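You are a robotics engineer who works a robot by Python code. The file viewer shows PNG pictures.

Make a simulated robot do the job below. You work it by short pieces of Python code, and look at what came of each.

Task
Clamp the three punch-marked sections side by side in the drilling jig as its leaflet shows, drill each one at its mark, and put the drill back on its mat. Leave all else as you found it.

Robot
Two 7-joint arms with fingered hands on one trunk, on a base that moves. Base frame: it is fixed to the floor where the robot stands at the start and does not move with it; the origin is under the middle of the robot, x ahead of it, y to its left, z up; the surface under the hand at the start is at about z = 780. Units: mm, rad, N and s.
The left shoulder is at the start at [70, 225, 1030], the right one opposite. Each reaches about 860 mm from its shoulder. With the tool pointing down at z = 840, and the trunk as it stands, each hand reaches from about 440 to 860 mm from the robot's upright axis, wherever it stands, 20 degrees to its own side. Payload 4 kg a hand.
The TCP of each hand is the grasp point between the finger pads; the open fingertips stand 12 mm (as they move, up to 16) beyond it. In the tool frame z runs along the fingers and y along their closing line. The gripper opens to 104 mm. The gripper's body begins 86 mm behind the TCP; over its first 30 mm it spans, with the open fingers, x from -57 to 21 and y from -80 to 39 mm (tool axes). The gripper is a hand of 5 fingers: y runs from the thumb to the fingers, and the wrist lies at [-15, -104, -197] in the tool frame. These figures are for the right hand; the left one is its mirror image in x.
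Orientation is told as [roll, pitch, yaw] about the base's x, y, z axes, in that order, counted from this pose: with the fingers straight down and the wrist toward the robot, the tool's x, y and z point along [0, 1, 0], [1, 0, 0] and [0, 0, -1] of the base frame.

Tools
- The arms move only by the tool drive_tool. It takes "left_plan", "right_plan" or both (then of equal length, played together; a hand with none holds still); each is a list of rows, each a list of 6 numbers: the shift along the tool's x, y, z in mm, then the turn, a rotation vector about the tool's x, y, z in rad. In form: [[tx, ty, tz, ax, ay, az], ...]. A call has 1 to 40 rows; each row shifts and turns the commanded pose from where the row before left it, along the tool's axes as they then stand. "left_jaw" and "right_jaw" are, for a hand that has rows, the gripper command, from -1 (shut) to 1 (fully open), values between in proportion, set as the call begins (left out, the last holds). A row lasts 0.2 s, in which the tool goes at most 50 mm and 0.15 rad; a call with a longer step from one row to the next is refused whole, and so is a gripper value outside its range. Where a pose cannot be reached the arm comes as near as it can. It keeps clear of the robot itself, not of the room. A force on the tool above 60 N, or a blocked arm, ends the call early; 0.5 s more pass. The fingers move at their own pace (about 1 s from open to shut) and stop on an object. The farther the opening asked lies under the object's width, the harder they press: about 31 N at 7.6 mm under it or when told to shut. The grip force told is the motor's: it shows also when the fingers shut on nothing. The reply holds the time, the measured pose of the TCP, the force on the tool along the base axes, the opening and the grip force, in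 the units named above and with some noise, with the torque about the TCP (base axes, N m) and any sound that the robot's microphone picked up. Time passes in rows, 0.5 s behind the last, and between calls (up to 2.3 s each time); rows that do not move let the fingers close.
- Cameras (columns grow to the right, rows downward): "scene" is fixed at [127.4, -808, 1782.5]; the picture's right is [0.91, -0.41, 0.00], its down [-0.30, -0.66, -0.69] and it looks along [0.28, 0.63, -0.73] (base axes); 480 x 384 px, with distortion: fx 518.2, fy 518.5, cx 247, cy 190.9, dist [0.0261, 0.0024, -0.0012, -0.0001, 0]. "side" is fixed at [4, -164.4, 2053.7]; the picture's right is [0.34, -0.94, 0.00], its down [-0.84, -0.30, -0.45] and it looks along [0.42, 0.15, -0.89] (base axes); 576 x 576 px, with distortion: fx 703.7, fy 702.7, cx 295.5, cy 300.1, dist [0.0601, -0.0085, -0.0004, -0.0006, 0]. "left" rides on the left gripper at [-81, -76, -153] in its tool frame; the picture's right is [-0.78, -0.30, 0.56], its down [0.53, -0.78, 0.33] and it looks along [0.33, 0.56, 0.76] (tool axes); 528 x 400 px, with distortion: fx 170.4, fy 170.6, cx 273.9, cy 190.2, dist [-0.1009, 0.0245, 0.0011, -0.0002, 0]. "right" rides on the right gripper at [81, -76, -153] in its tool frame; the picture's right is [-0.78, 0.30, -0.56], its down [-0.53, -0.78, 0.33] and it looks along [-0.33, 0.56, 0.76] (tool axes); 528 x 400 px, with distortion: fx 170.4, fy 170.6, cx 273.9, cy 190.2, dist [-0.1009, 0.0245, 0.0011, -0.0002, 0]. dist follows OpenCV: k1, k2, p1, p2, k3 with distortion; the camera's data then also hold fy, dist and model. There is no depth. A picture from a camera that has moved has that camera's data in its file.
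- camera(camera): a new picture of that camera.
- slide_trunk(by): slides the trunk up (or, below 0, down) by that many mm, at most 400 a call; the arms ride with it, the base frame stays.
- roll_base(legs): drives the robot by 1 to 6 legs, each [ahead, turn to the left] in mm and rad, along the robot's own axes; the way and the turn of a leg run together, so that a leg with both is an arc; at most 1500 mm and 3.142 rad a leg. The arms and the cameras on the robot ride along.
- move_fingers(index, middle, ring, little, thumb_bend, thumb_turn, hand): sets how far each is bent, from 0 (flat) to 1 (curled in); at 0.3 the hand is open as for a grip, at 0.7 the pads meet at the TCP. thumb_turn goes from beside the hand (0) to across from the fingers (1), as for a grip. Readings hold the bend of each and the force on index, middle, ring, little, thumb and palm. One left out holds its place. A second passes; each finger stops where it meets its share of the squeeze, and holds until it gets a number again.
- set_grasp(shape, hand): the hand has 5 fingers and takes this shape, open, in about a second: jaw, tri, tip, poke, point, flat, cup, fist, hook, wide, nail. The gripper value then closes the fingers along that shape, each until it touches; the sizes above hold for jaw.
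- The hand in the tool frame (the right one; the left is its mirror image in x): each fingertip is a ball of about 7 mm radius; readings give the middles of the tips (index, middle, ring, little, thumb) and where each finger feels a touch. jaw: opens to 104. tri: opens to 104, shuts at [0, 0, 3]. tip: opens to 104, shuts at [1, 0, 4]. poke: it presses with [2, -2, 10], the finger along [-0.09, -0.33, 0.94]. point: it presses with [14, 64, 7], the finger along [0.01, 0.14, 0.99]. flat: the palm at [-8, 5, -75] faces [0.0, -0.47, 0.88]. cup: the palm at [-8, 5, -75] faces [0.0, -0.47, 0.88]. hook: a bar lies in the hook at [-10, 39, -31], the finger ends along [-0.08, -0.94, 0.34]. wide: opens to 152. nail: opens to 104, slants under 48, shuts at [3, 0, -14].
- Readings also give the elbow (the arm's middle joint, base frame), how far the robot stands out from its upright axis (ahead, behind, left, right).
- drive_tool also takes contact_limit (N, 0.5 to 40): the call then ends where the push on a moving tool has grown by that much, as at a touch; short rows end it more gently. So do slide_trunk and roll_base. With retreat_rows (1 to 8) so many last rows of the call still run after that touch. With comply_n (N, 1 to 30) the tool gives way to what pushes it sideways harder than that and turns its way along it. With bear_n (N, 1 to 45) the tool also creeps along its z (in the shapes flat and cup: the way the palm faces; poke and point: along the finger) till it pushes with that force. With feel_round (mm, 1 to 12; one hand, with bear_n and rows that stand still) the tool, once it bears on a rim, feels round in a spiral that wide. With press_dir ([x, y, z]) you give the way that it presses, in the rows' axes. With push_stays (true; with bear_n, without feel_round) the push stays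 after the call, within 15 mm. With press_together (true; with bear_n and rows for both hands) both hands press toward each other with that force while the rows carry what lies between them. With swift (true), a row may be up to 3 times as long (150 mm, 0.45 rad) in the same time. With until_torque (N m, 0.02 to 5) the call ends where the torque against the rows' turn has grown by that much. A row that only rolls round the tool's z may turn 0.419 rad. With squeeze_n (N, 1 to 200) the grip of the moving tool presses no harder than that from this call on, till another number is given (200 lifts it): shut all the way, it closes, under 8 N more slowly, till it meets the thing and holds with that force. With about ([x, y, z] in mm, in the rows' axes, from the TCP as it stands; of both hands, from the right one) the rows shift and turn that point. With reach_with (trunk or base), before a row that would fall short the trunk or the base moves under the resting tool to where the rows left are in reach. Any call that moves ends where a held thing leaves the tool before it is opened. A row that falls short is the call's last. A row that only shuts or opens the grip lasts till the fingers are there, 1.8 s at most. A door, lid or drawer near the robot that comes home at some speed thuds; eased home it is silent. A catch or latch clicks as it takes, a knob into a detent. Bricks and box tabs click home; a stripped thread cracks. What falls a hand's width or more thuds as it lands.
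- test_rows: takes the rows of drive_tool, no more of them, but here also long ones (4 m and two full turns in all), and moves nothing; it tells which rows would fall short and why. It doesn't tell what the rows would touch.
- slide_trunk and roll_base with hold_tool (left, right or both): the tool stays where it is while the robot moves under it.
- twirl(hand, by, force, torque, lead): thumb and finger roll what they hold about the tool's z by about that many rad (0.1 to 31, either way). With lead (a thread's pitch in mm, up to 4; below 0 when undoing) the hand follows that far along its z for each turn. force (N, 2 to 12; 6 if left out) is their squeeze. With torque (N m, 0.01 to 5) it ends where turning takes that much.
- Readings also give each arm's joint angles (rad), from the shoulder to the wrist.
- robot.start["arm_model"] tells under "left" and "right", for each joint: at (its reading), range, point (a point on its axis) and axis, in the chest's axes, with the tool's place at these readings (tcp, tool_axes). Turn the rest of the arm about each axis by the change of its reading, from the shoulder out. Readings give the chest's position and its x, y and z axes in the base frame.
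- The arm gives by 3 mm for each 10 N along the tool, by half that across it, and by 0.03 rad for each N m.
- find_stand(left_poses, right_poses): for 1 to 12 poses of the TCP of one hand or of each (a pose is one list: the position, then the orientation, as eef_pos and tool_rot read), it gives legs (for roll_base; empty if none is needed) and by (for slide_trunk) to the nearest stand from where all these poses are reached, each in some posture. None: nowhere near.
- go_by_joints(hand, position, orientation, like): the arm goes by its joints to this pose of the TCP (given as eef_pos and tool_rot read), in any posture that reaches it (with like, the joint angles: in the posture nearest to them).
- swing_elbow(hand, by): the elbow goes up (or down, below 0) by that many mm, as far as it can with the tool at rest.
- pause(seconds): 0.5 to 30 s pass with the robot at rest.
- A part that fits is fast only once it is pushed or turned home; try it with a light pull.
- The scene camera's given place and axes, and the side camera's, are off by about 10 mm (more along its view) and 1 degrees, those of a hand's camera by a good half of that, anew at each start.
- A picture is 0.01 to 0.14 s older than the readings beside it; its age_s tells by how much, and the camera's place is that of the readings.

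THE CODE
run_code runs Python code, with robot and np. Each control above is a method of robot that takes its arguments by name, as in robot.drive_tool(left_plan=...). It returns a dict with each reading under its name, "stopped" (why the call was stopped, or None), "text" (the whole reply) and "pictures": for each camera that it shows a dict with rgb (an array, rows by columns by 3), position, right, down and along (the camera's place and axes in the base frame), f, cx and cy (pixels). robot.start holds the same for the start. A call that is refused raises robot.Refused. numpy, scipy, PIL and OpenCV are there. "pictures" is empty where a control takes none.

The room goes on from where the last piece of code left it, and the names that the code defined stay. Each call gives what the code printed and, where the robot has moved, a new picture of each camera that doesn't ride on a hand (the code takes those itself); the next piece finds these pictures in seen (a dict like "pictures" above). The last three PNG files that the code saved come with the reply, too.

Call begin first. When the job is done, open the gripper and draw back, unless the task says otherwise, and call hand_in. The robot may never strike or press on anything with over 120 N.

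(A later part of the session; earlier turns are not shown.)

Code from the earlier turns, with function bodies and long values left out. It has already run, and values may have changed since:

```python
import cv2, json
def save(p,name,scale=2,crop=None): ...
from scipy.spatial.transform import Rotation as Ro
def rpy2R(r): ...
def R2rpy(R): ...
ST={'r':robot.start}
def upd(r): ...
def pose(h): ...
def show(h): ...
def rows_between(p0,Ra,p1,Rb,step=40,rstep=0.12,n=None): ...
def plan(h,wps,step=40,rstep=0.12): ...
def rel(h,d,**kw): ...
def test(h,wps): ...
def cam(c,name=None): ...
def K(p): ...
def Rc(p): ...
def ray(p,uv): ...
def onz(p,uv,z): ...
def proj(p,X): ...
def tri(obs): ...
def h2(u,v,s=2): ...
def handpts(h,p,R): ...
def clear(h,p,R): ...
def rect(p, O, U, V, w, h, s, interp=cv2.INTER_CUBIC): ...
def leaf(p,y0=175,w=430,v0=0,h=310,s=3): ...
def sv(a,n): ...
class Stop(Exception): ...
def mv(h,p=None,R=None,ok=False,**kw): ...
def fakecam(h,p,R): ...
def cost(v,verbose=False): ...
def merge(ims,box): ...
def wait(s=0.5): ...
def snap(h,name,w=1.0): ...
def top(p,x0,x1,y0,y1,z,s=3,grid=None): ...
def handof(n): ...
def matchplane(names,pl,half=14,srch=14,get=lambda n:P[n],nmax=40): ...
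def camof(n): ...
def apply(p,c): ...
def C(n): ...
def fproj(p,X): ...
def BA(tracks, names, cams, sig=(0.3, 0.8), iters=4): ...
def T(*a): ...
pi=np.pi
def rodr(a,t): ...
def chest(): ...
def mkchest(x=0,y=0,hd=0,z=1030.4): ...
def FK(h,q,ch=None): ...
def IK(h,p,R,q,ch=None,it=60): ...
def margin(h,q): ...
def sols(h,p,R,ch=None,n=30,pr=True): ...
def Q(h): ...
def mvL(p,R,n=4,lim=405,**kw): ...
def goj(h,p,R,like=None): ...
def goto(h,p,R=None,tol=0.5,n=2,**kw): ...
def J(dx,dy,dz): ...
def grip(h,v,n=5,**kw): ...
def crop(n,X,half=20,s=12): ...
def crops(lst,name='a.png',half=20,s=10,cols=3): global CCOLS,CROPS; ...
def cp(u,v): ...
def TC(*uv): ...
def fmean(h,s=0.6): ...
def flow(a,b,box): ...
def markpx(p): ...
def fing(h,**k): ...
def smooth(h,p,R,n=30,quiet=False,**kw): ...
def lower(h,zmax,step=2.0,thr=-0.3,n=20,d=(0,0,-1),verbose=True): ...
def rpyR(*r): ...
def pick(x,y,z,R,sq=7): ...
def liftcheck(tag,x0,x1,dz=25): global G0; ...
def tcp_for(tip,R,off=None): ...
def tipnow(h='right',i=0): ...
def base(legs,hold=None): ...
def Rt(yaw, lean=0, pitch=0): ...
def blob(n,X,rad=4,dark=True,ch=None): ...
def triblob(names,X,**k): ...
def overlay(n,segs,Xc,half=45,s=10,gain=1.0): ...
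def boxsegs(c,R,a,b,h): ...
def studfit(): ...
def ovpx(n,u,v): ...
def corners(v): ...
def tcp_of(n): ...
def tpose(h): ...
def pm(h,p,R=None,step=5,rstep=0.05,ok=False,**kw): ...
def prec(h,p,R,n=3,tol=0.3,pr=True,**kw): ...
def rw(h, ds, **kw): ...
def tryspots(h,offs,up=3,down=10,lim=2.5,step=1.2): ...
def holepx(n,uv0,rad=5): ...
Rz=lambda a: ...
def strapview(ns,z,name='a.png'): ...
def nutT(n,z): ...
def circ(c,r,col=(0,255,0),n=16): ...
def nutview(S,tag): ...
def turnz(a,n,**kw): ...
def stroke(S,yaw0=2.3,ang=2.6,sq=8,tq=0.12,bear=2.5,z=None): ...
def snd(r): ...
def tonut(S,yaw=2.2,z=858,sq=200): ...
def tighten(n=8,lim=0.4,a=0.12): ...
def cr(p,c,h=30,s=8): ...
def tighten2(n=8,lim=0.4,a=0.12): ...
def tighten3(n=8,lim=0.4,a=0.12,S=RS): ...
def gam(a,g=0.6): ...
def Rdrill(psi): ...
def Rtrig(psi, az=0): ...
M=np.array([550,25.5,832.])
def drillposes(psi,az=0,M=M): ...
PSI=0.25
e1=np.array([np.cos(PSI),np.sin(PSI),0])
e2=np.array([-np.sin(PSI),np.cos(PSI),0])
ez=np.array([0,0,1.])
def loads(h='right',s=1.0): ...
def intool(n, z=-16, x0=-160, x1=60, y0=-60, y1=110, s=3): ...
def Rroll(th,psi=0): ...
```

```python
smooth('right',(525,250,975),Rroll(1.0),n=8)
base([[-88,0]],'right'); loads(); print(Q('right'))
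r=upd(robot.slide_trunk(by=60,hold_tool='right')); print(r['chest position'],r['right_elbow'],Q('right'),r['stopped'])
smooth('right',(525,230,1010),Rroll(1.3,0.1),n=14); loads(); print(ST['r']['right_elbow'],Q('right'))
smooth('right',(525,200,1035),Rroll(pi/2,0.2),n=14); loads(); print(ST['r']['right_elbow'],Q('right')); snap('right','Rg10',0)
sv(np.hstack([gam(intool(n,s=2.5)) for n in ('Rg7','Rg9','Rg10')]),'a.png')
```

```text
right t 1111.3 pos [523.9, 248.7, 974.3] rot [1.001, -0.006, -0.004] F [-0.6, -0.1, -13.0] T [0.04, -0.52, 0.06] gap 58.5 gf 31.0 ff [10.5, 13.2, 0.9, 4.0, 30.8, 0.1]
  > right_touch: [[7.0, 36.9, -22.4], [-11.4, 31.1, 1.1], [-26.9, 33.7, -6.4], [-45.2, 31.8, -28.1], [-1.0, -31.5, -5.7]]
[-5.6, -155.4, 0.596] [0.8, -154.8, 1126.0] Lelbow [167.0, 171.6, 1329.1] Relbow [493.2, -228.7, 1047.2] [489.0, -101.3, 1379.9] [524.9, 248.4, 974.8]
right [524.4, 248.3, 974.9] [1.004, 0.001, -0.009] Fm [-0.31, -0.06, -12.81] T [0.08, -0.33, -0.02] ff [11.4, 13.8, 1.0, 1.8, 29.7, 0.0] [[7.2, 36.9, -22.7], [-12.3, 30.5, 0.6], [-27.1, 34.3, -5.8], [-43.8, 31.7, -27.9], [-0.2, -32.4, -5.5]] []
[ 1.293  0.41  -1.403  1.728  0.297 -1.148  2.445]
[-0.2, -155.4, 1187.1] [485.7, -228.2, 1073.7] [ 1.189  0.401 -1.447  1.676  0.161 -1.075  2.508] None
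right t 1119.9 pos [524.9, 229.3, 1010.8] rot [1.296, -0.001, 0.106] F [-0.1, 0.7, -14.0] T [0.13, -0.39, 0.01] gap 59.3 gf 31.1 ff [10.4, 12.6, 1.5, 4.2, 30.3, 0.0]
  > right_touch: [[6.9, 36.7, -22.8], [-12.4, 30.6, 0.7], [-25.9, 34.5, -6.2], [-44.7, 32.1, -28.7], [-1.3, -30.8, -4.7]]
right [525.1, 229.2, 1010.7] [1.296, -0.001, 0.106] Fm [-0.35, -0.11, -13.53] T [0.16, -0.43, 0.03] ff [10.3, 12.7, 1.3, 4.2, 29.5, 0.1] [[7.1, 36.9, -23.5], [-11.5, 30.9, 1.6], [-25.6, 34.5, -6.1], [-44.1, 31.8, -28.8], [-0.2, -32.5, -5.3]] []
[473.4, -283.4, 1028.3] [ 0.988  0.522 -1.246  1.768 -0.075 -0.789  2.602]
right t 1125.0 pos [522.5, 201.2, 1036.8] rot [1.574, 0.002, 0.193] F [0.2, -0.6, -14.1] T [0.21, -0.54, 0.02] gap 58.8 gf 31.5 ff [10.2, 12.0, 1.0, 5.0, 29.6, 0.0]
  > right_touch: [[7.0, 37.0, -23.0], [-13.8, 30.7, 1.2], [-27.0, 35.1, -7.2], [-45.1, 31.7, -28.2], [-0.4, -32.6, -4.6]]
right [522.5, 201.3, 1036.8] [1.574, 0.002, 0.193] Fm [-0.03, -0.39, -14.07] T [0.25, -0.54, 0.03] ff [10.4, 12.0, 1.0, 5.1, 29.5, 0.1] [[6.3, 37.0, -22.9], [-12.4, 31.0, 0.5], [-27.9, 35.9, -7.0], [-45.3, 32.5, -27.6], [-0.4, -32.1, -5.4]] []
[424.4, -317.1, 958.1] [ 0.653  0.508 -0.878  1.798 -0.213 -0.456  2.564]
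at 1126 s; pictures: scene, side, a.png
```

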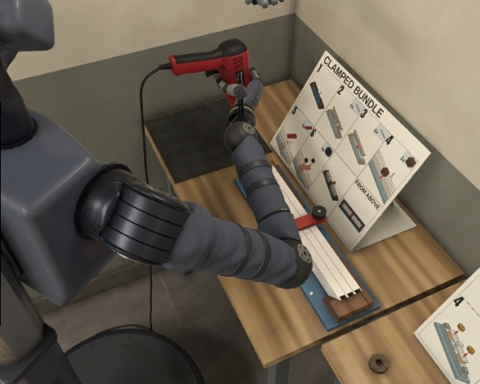

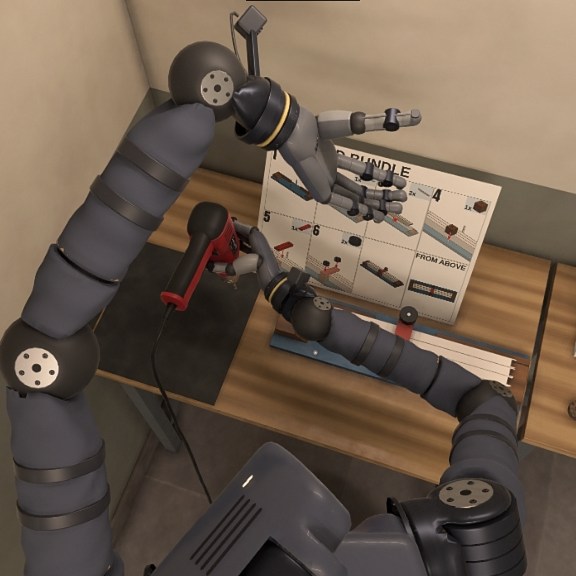

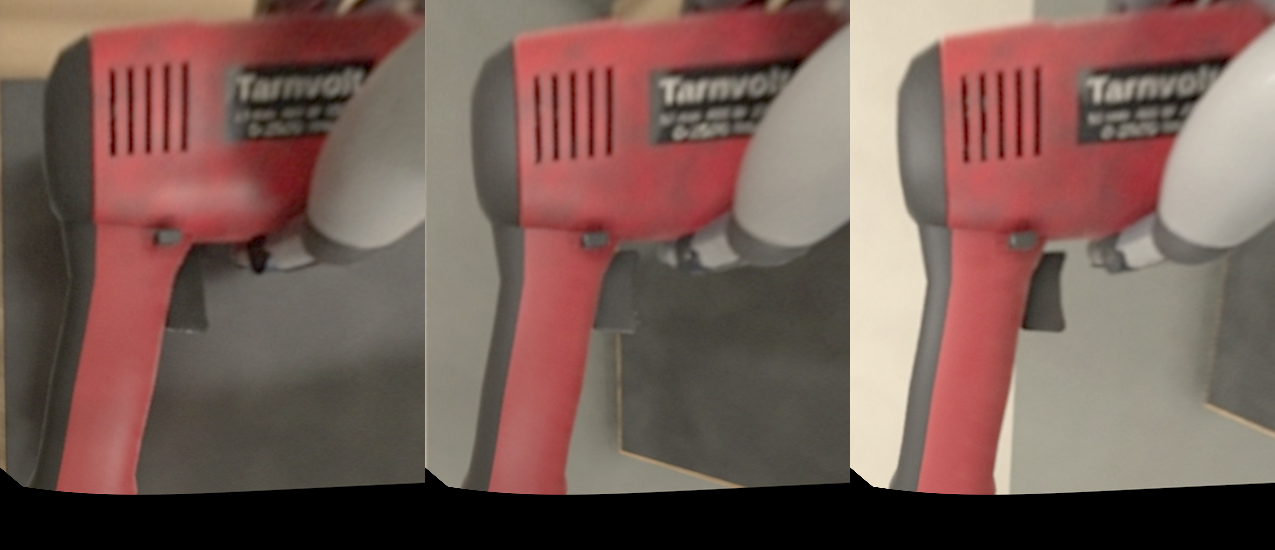

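```python
pr,RD,pl,RL=drillposes(PSI); print(pr)
smooth('right',(535,120,1040),RD,n=14); loads(); print(ST['r']['right_elbow'],Q('right'))
smooth('right',pr+[0,0,35],RD,n=14); loads(); print(ST['r']['right_elbow'],Q('right'))
```

```text
[ 545.794   41.972 1002.   ]
right t 1129.2 pos [536.9, 120.0, 1038.9] rot [1.57, -0.004, 0.254] F [0.0, -0.9, -14.6] T [0.3, -0.53, -0.01] gap 59.0 gf 30.8 ff [10.4, 12.1, 0.8, 5.1, 29.4, 0.0]
  > right_touch: [[6.7, 36.6, -22.6], [-12.8, 30.8, 2.3], [-26.9, 34.9, -7.4], [-45.3, 32.4, -27.9], [0.4, -31.8, -4.1]]
right [536.9, 120.0, 1038.8] [1.57, -0.004, 0.254] Fm [-0.26, 0.17, -14.02] T [0.24, -0.52, 0.03] ff [10.4, 12.1, 0.8, 5.3, 29.4, 0.0] [[7.1, 36.6, -23.4], [-12.6, 30.4, 2.1], [-27.0, 34.4, -6.6], [-44.6, 32.5, -28.5], [0.4, -32.2, -4.5]] []
[422.3, -400.5, 987.7] [ 0.571  0.768 -0.812  1.929 -0.087 -0.302  2.567]
right t 1133.6 pos [544.8, 40.6, 1037.5] rot [1.568, 0.003, 0.252] F [0.1, 0.4, -14.9] T [0.28, -0.62, -0.01] gap 59.0 gf 30.4 ff [10.0, 12.0, 0.9, 6.8, 30.0, 0.0]
  > right_touch: [[6.3, 36.9, -23.3], [-12.3, 30.4, 1.9], [-27.2, 35.0, -7.8], [-44.0, 31.4, -27.3], [-1.2, -32.2, -5.2]]
right [544.9, 40.7, 1037.5] [1.568, 0.003, 0.252] Fm [-0.13, 0.07, -14.26] T [0.27, -0.6, 0.01] ff [10.1, 12.1, 0.9, 6.8, 30.0, 0.0] [[7.3, 37.0, -23.5], [-12.3, 29.6, 2.5], [-27.0, 35.3, -7.6], [-44.7, 32.0, -28.0], [-1.7, -31.9, -4.9]] []
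[401.8, -470.4, 1008.2] [ 0.358  0.967 -0.627  2.035 -0.058 -0.18   2.608]
at 1135 s; pictures: scene, side
```

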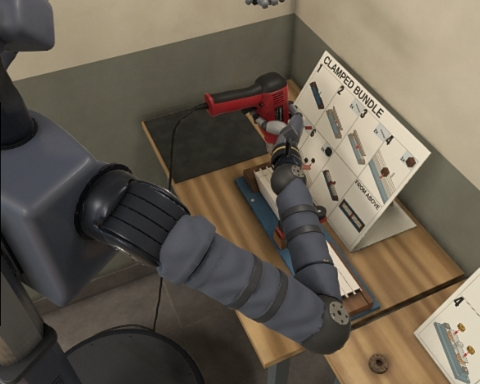

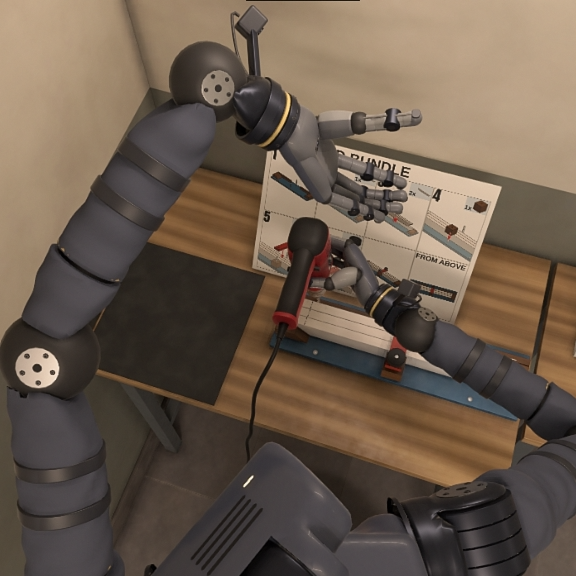

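```python
def W(a,b,z,M0=None): 
    M0=M if M0 is None else M0
    return np.array([M0[0],M0[1],0])+a*e1+b*e2+z*ez
smooth('left',W(-100,20,1330),RL,n=12,quiet=True); print(ST['r']['left_elbow'])
smooth('left',W(-100,55,1200),RL,n=10,quiet=True); print(ST['r']['left_elbow'])
smooth('left',W(-100,55,1080),RL,n=10,contact_limit=4); print(ST['r']['left_elbow']); p=snap('left','La1'); save(p,'a.png',2)
smooth('left',W(-100,55,900),RL,n=12,contact_limit=4); print(ST['r']['left_elbow']); p=snap('left','La2'); save(p,'b.png',2)
loads()
```

```text
[103.1, 307.0, 1331.4]
[89.0, 347.8, 1267.4]
left t 1146.1 pos [439.6, 54.8, 1082.0] rot [1.717, 1.57, -2.736] F [0.7, -0.1, -0.4] T [0.0, 0.01, -0.03] gap 103.9 gf 0.1 ff [0.1, 0.0, 0.0, 0.0, 0.0, 0.1]
  > right_touch: [[7.1, 35.6, -22.4], [-12.1, 30.0, 0.8], [-26.0, 34.6, -5.3], [-43.8, 32.3, -27.7], [0.4, -31.8, -5.0]]
[88.6, 357.2, 1215.0]
left t 1155.0 pos [439.8, 53.9, 898.9] rot [1.88, 1.567, -2.584] F [0.4, -0.2, 0.9] T [-0.01, 0.02, -0.02] gap 103.9 gf 0.1 ff [0.0, 0.0, 0.1, 0.0, 0.1, 0.1]
  > right_touch: [[7.3, 35.6, -23.8], [-12.4, 30.2, 1.2], [-27.6, 32.4, -6.4], [-44.0, 31.4, -28.2], [-0.4, -31.7, -4.0]]
[103.9, 340.4, 1109.1]
right [544.8, 40.8, 1037.5] [1.568, 0.003, 0.252] Fm [-0.08, 0.05, -14.28] T [0.26, -0.56, -0.04] ff [10.1, 12.5, 0.2, 6.5, 29.7, 0.0] [[7.0, 35.8, -22.6], [-12.3, 30.1, 1.4], None, [-44.9, 32.0, -28.8], [0.2, -32.2, -4.4]] []
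at 1157 s; pictures: scene, side, a.png, b.png
```

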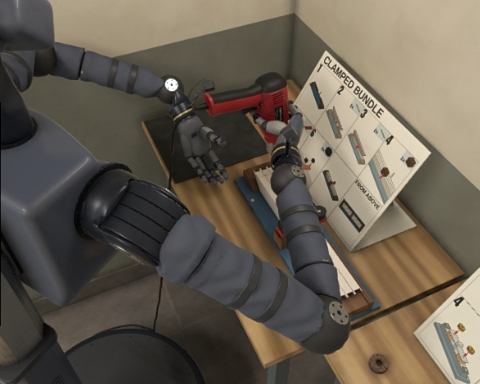

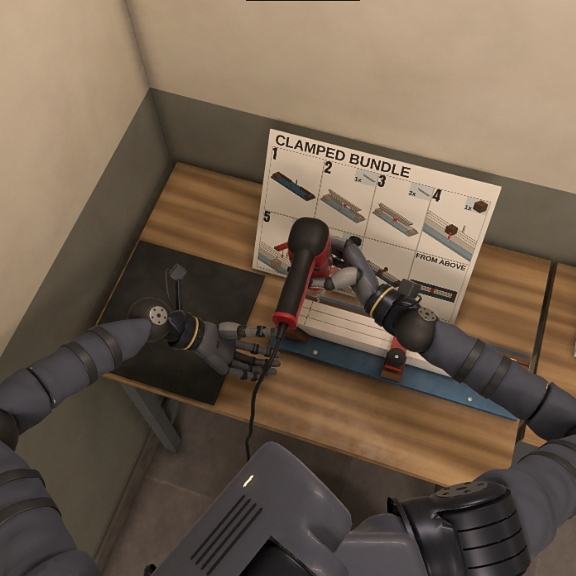

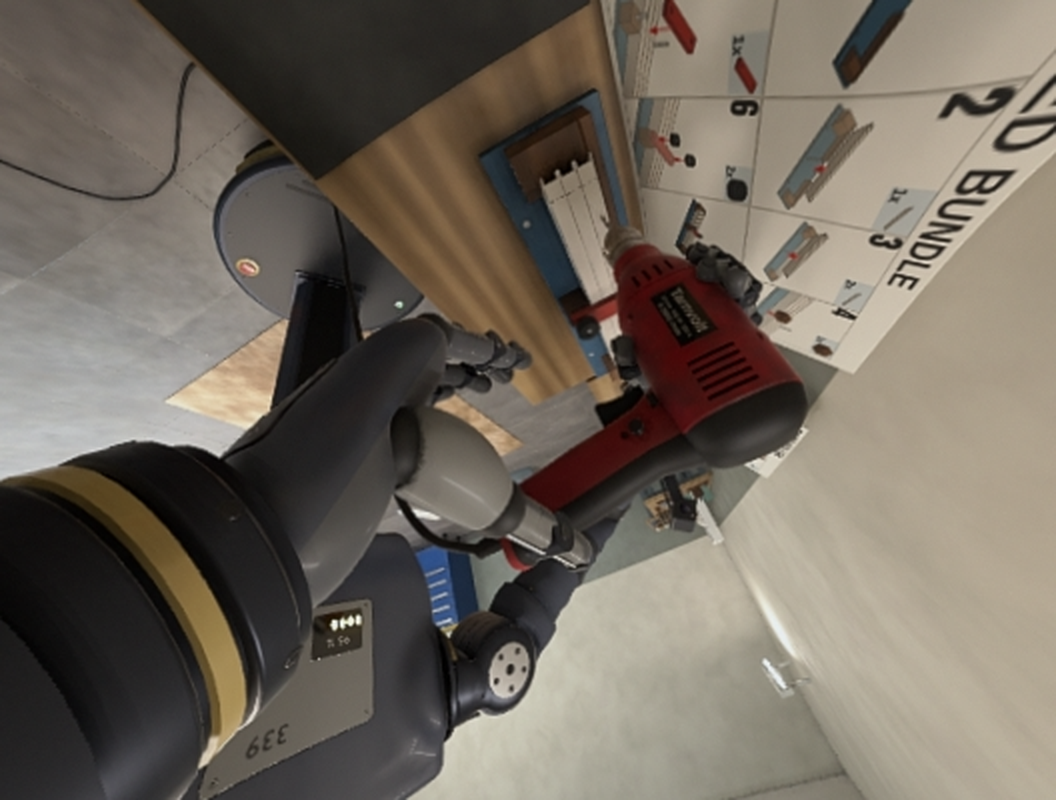

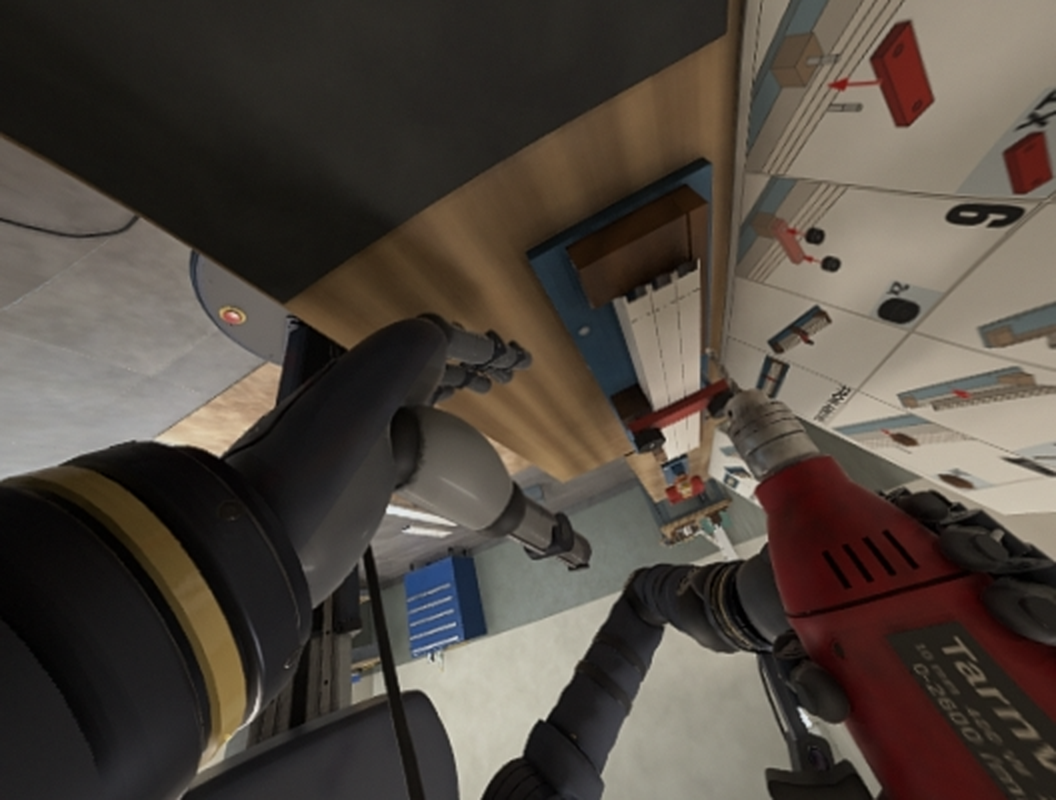

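```python
def vert(n,b=0,a0=-120,a1=70,z0=825,z1=1135,s=3,ax=None,grid=20,M0=None):
    # view on the vertical plane through W(0,b): right = -axis (as seen from the left side), up = z
    u=e1 if ax is None else ax
    im=gam(rect(C(n),W(0,b,z1,M0)+a1*u,-u,-ez,a1-a0,z1-z0,s),0.65).copy()
    for a in np.arange(np.ceil(a0/grid)*grid,a1,grid):
        x=int((a1-a)*s); cv2.line(im,(x,0),(x,8),(0,255,0),1); cv2.putText(im,'%d'%a,(x+2,18),0,0.4,(0,255,0),1)
    for z in np.arange(np.ceil(z0/grid)*grid,z1,grid):
        v=int((z1-z)*s); cv2.line(im,(0,v),(8,v),(0,255,0),1); cv2.putText(im,'%d'%z,(10,v+4),0,0.4,(0,255,0),1)
    return im
smooth('left',W(-100,-30,895),RL,n=8,contact_limit=4); print(ST['r']['left_elbow']); p=snap('left','La3'); save(p,'a.png',2)
sv(np.hstack([vert(n) for n in ('La1','La2','La3')]),'b.png')
for n in ('La1','La2','La3'): d=C(n)['position']-M; print(d@e1,d@e2,d[2])
```

```text
left t 1160.9 pos [461.5, -28.0, 894.2] rot [-1.544, 1.561, 0.278] F [0.1, 0.1, 0.3] T [0.01, 0.02, 0.02] gap 103.9 gf 0.0 ff [0.0, 0.1, 0.0, 0.0, 0.0, 0.0]
  > right_touch: [[6.8, 36.8, -23.0], [-12.4, 30.2, 0.6], [-27.6, 33.5, -6.2], [-44.2, 31.9, -28.3], [-1.0, -30.4, -5.0]]
[145.5, 306.5, 1105.0]
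-11.638593190340444 206.56364114359073 333.8270778299725
-12.237441754888891 206.57725928224176 149.11347616817352
-12.329532268836257 120.81112594077561 147.06737074469595
at 1162 s; pictures: scene, side, a.png, b.png
```

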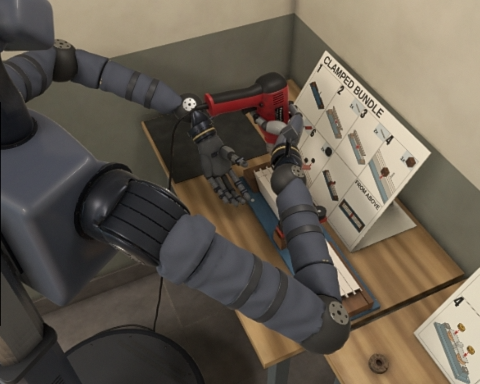

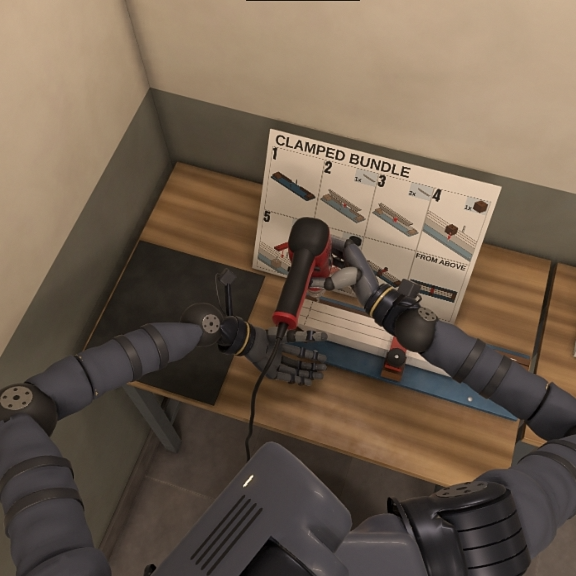

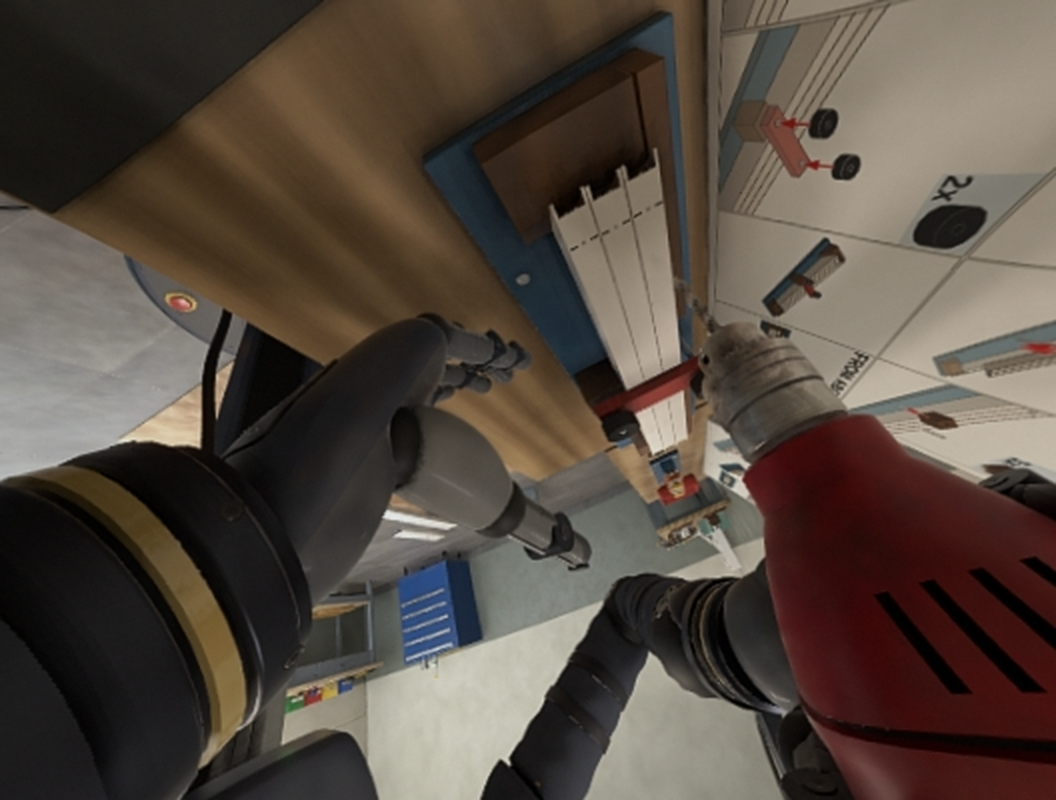

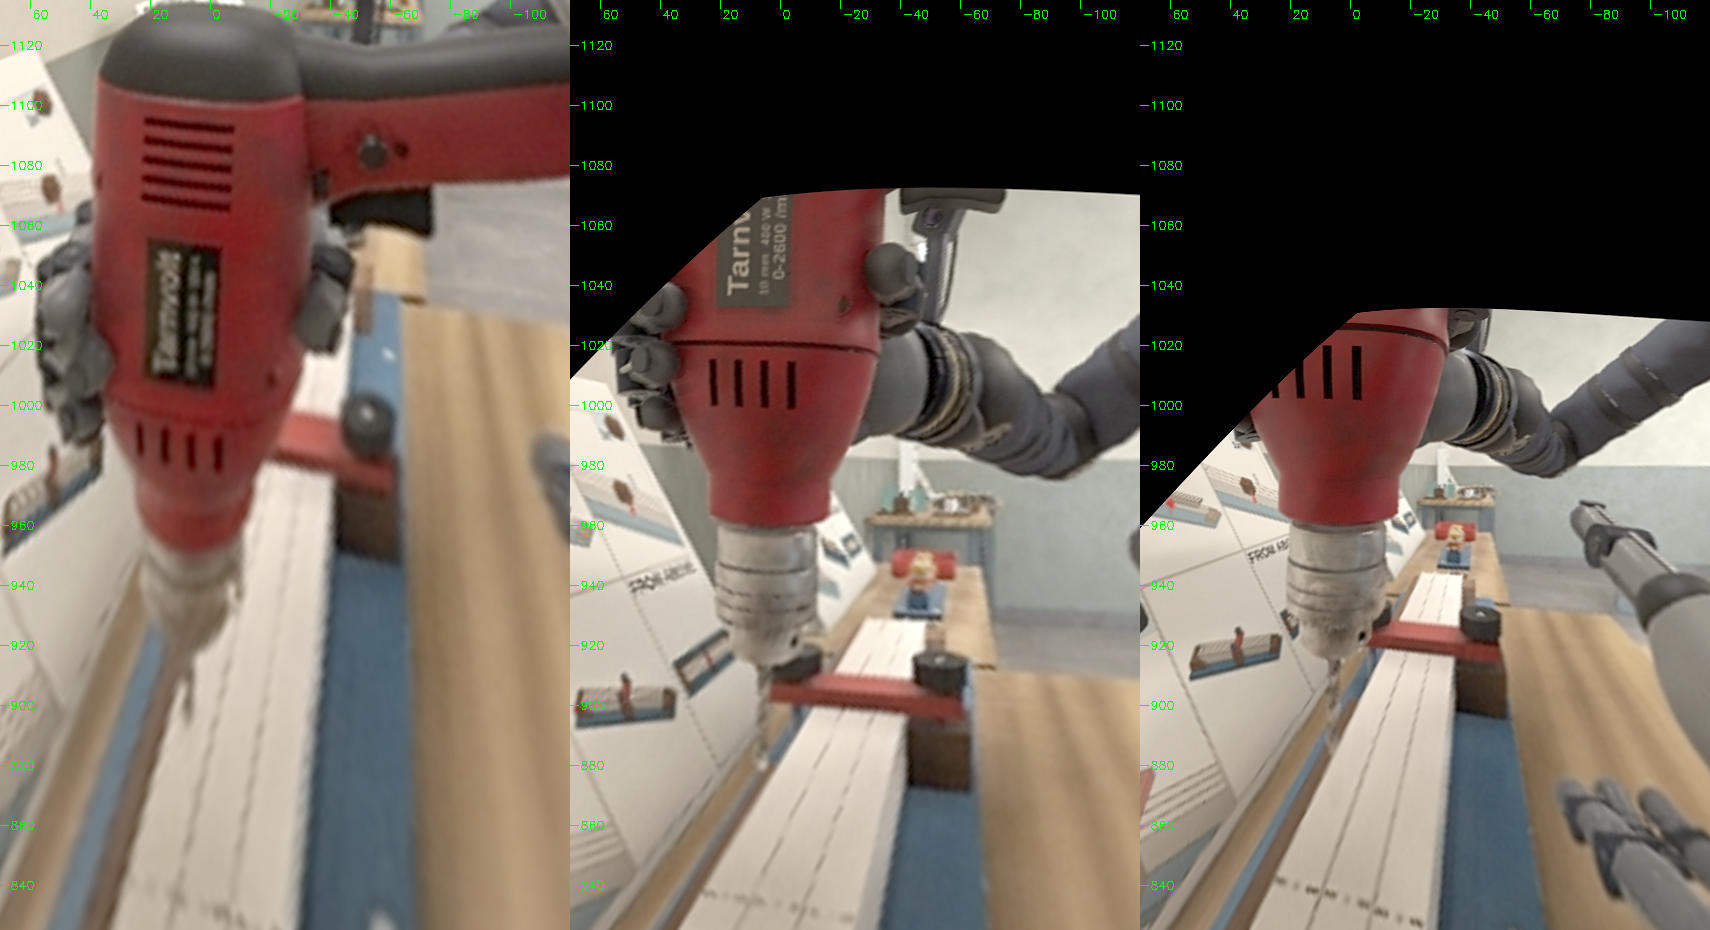

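```python
smooth('left',W(-105,-45,905),Rtrig(PSI,0.7),n=12,contact_limit=4); print(ST['r']['left_elbow'],Q('left')); p=snap('left','La4'); save(p,'a.png',2)
loads()
def camview(n,X0,z0=855,z1=1035,hw=45,s=5):
    # vertical plane through X0, square to the camera's horizontal direction
    p=C(n); d=X0-p['position']; d[2]=0; d/=np.linalg.norm(d); u=np.cross(d,ez)   # u = picture right
    o=np.array([X0[0],X0[1],z1])-hw*u
    im=gam(rect(p,o,u,-ez,2*hw,z1-z0,s),0.65).copy()
    CV[n]=(o,u,s)
    for z in np.arange(np.ceil(z0/20)*20,z1,20):
        v=int((z1-z)*s); cv2.line(im,(0,v),(8,v),(0,255,0),1); cv2.putText(im,'%d'%z,(10,v+4),0,0.4,(0,255,0),1)
    for a in range(-40,41,10): x=int((a+hw)*s); cv2.line(im,(x,0),(x,12 if a else 25),(0,255,0),1)
    return im
CV={}
X0=W(6,-15,0)
sv(np.hstack([camview(n,X0) for n in ('La2','La3','La4')]),'b.png')
```

```text
left t 1164.8 pos [458.2, -45.9, 904.5] rot [-2.066, 1.568, 0.451] F [-0.3, -0.6, 1.0] T [0.0, 0.0, -0.01] gap 103.9 gf 0.0 ff [0.0, 0.0, 0.0, 0.0, 0.0, 0.0]
  > right_touch: [[6.7, 37.1, -22.4], [-11.8, 29.9, 1.0], [-26.5, 34.5, -6.4], [-44.0, 32.5, -26.6], [0.8, -30.7, -4.5]]
[207.5, 238.9, 1246.1] [ 1.803 -0.005 -2.414  1.922 -0.274 -0.503 -0.915]
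right [545.3, 40.5, 1037.4] [1.574, 0.0, 0.25] Fm [-0.24, -0.29, -14.22] T [0.31, -0.51, 0.13] ff [10.7, 12.4, 0.3, 6.7, 30.2, 0.1] [[7.5, 35.6, -23.0], [-11.0, 29.4, 1.0], [-27.1, 34.4, -6.8], [-43.3, 32.4, -28.2], [-0.1, -31.1, -3.3]] []
at 1167 s; pictures: scene, side, a.png, b.png
```

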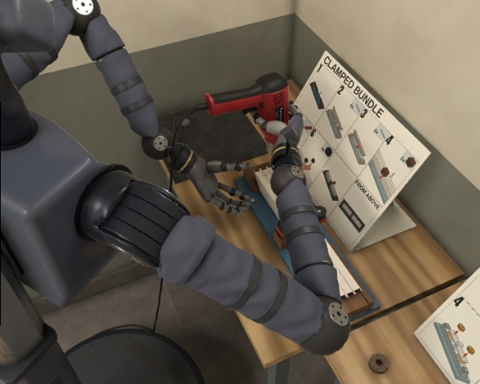

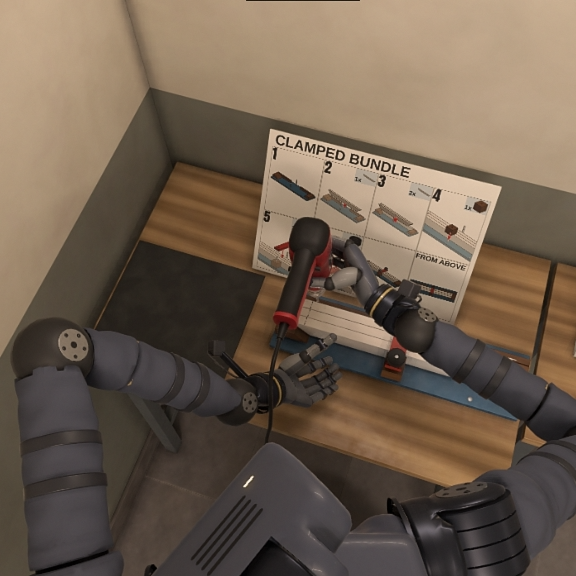

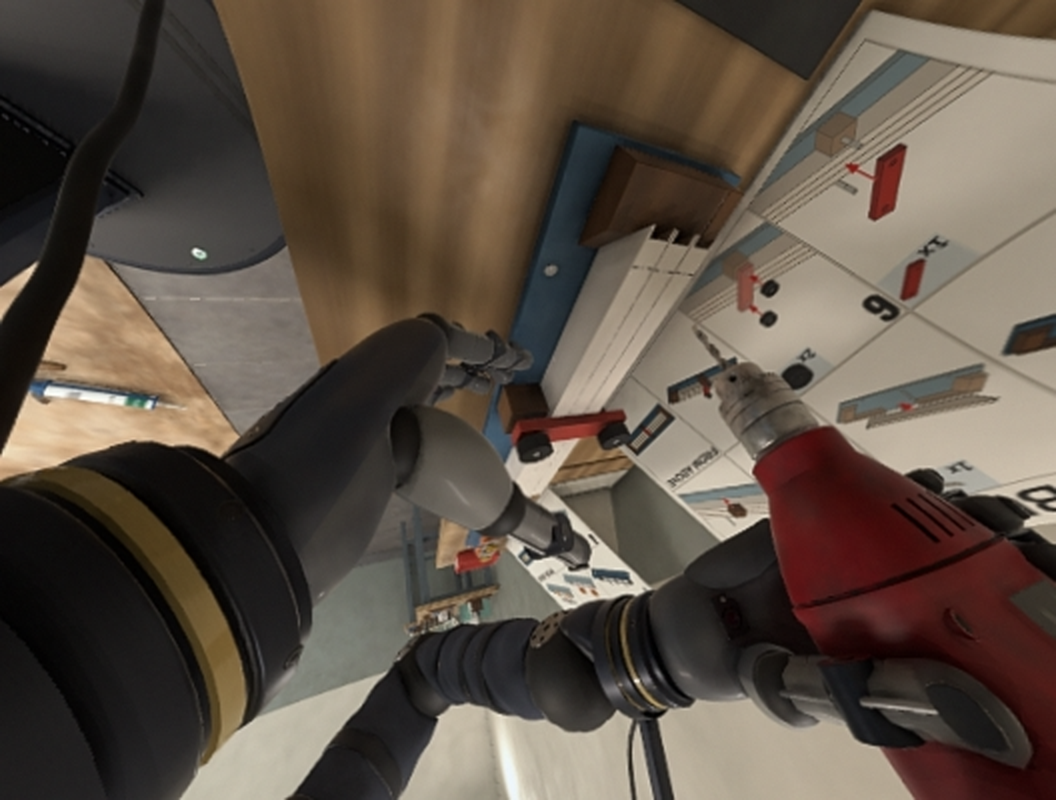

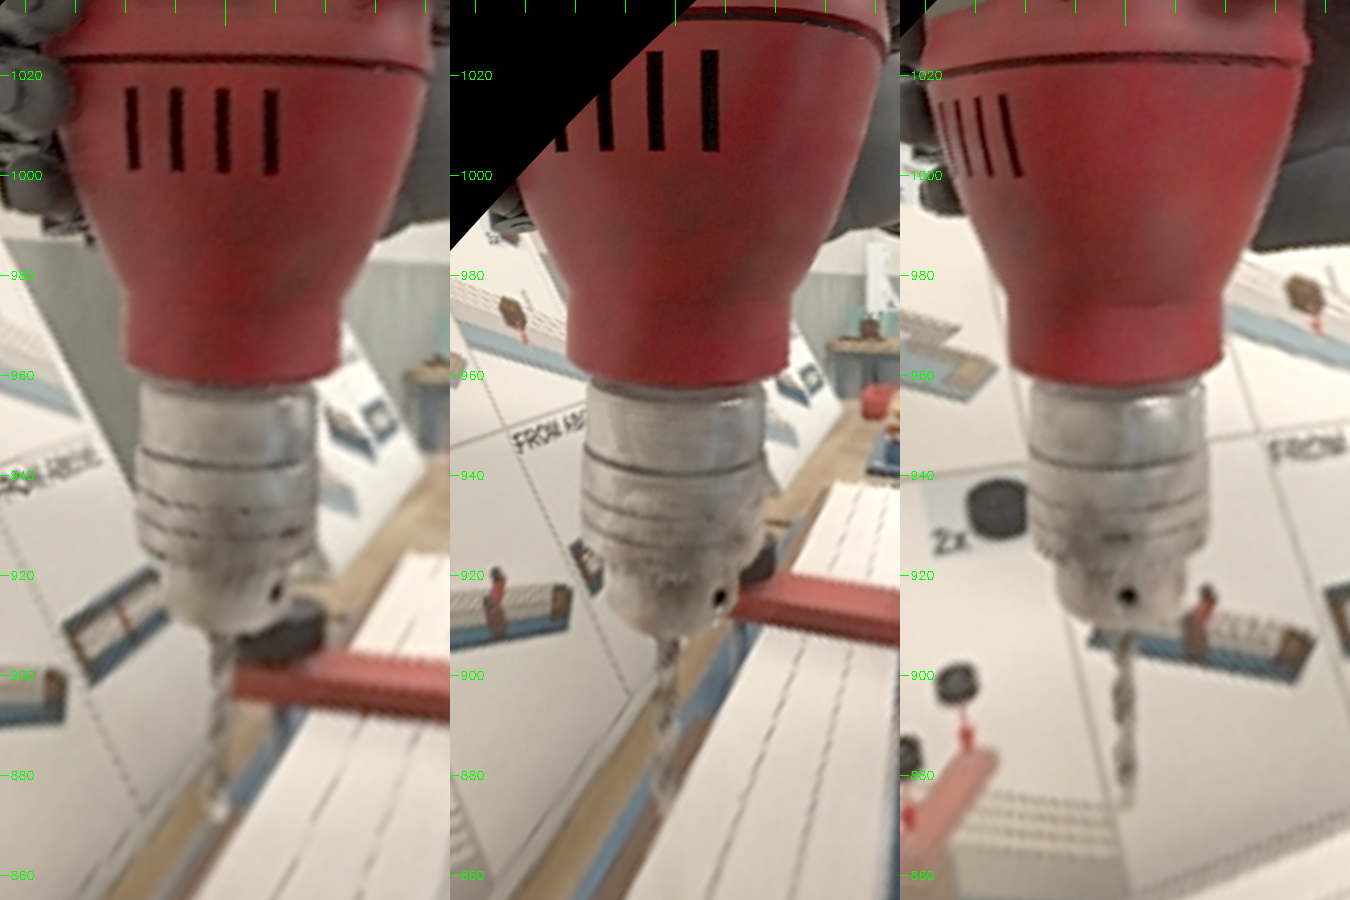

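```python
def cvpt(n,u,v):
    o,uu,s=CV[n]; return o+uu*(u+.5)/s-ez*(v+.5)/s
def fitaxis(obs):
    # obs: {name:[(u,v) of tip, then centre line points]}
    from scipy.optimize import least_squares
    def res(x):
        t=x[:3]; a=np.array([x[3],x[4],1]); a/=np.linalg.norm(a); out=[]
        for n,pts in obs.items():
            c=C(n)['position']
            for i,uv in enumerate(pts):
                d=cvpt(n,*uv)-c; d/=np.linalg.norm(d)
                if i==0: out+=list((t-c)-d*((t-c)@d))
                else: nn=np.cross(d,a); nn/=np.linalg.norm(nn); out.append((t-c)@nn)
        return out
    s=least_squares(res,[550,10,870,0,0]); a=np.array([s.x[3],s.x[4],1]); a/=np.linalg.norm(a)
    print('tip',s.x[:3].round(1),'axis e1,e2',(a@e1).round(3),(a@e2).round(3),'res',np.round(s.fun,1)); return s.x[:3],a
tipw,axw=fitaxis({'La2':[(218,822),(233.5,335),(228,480)],'La3':[(212,815),(229.5,335),(225,480)],'La4':[(226,810),(215.5,330),(218.5,480)]})
t,R=pose('right'); TIPT=R.T@(tipw-t); AXT=R.T@axw; print(TIPT,AXT)
smooth('left',W(-110,-30,900),RL,n=12,contact_limit=4); print(ST['r']['left_elbow'],Q('left')); loads()
```

```text
tip [562.3  10.7 870. ] axis e1,e2 -0.042 0.067 res [ 0.8 -0.   0.6 -0.3 -0.2 -0.5 -0.3  0.1  0.3  0.2 -0.3  0.4 -0.7 -0.  -0. ]
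[-167.301    9.115  -33.628] [ 0.997 -0.042  0.071]
left t 1170.7 pos [451.1, -29.3, 898.7] rot [1.665, 1.563, -2.794] F [-0.5, -0.7, 0.5] T [-0.03, 0.02, 0.01] gap 103.9 gf 0.1 ff [0.1, 0.0, 0.0, 0.0, 0.0, 0.0]
  > right_touch: [[7.3, 36.6, -23.7], [-10.7, 29.8, 1.1], [-27.0, 33.5, -5.3], [-44.2, 31.2, -29.5], [0.0, -31.1, -4.5]]
[156.8, 311.5, 1144.2] [ 1.475  0.271 -2.004  1.48  -0.536  0.599 -1.452]
right [544.8, 40.1, 1038.0] [1.573, 0.001, 0.244] Fm [-0.33, 0.26, -14.22] T [0.26, -0.54, -0.03] ff [10.6, 11.9, 0.5, 7.0, 30.3, 0.0] [[7.6, 36.1, -23.2], [-11.5, 30.4, 1.3], [-26.9, 33.9, -6.8], [-43.9, 32.0, -29.8], [0.6, -30.9, -5.1]] []
at 1172 s; pictures: scene, side
```

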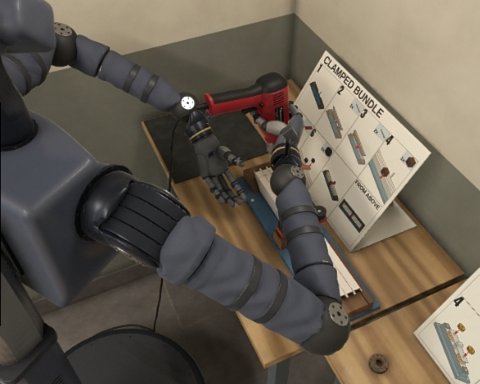

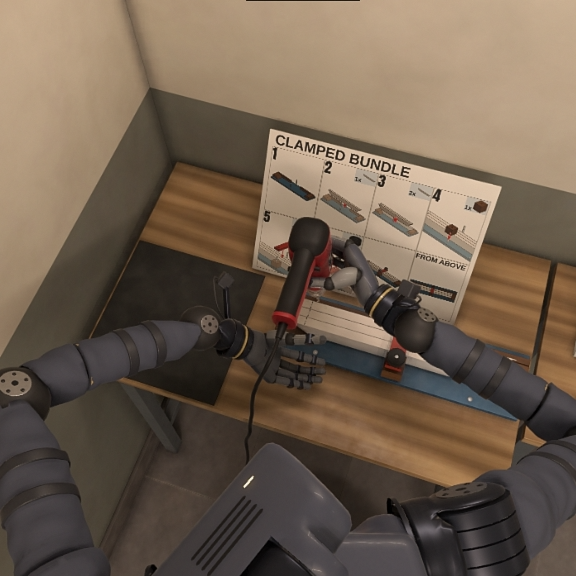

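```python
def Rupright(psi=None):
    R0=Rdrill(PSI if psi is None else psi); a=R0@AXT; v=np.cross(a,ez); ang=np.arcsin(np.linalg.norm(v))
    return Ro.from_rotvec(v/np.linalg.norm(v)*ang).as_matrix()@R0
RU=Rupright(); print(RU@AXT)
def tipw_now():
    t,R=pose('right'); return t+R@TIPT
def tipto(X,n=10,**kw): smooth('right',np.array(X,float)-RU@TIPT,RU,n=n,**kw)
MM=np.array([552.5,23.1,832.])
tipto(MM+[0,0,25],n=12); loads(); print(Q('right'),ST['r']['right_elbow'],tipw_now())
p=snap('left','Lb1'); save(p,'a.png',2)
r=upd(robot.set_grasp(shape='tip',hand='left')); print(r['left_fingertips'],r['left_bend'],r['left_finger_gap'])
smooth('left',W(-95,35,930),RL,n=8,contact_limit=4,quiet=True); print(ST['r']['left_elbow'])
p=snap('left','Lb2')
smooth('left',W(-75,35,1000),RL,n=8,contact_limit=4,quiet=True); print(ST['r']['left_elbow'])
p=snap('left','Lb3'); save(p,'b.png',2)
sv(np.hstack([vert(n,M0=MM) for n in ('Lb1','Lb2','Lb3')]),'c.png')
```

```text
[-0. -0.  1.]
right t 1174.3 pos [545.5, 44.5, 1027.7] rot [1.635, 0.042, 0.255] F [-0.7, -0.6, -14.1] T [0.28, -0.52, -0.03] gap 59.6 gf 31.7 ff [10.8, 11.7, 0.8, 7.0, 29.8, 0.0]
  > right_touch: [[6.7, 36.9, -23.0], [-10.6, 29.1, 0.8], [-26.7, 33.8, -6.9], [-44.4, 32.1, -28.7], [-0.3, -31.1, -4.9]]
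right [545.5, 44.6, 1027.7] [1.635, 0.042, 0.255] Fm [0.04, 0.0, -14.18] T [0.3, -0.51, -0.01] ff [10.9, 11.8, 0.7, 7.2, 29.9, 0.1] [[7.1, 37.0, -23.0], [-11.5, 30.0, 1.0], [-27.7, 34.2, -6.0], [-44.2, 32.2, -27.3], [0.2, -30.5, -5.1]] []
[ 0.302  0.899 -0.576  2.    -0.063 -0.136  2.613] [387.8, -463.6, 983.0] [553.199  23.02  858.352]
[[-1.3, 57.5, 2.7], [9.0, -3.0, -45.3], [25.5, -7.5, -52.6], [38.1, -8.9, -57.0], [-0.3, -58.9, 1.4]] [0.31, 0.92, 0.93, 0.93, 0.3, 0.97] 103.4
[124.5, 338.2, 1161.6]
[124.6, 332.9, 1196.6]
at 1187 s; pictures: scene, side, a.png, b.png, c.png
```

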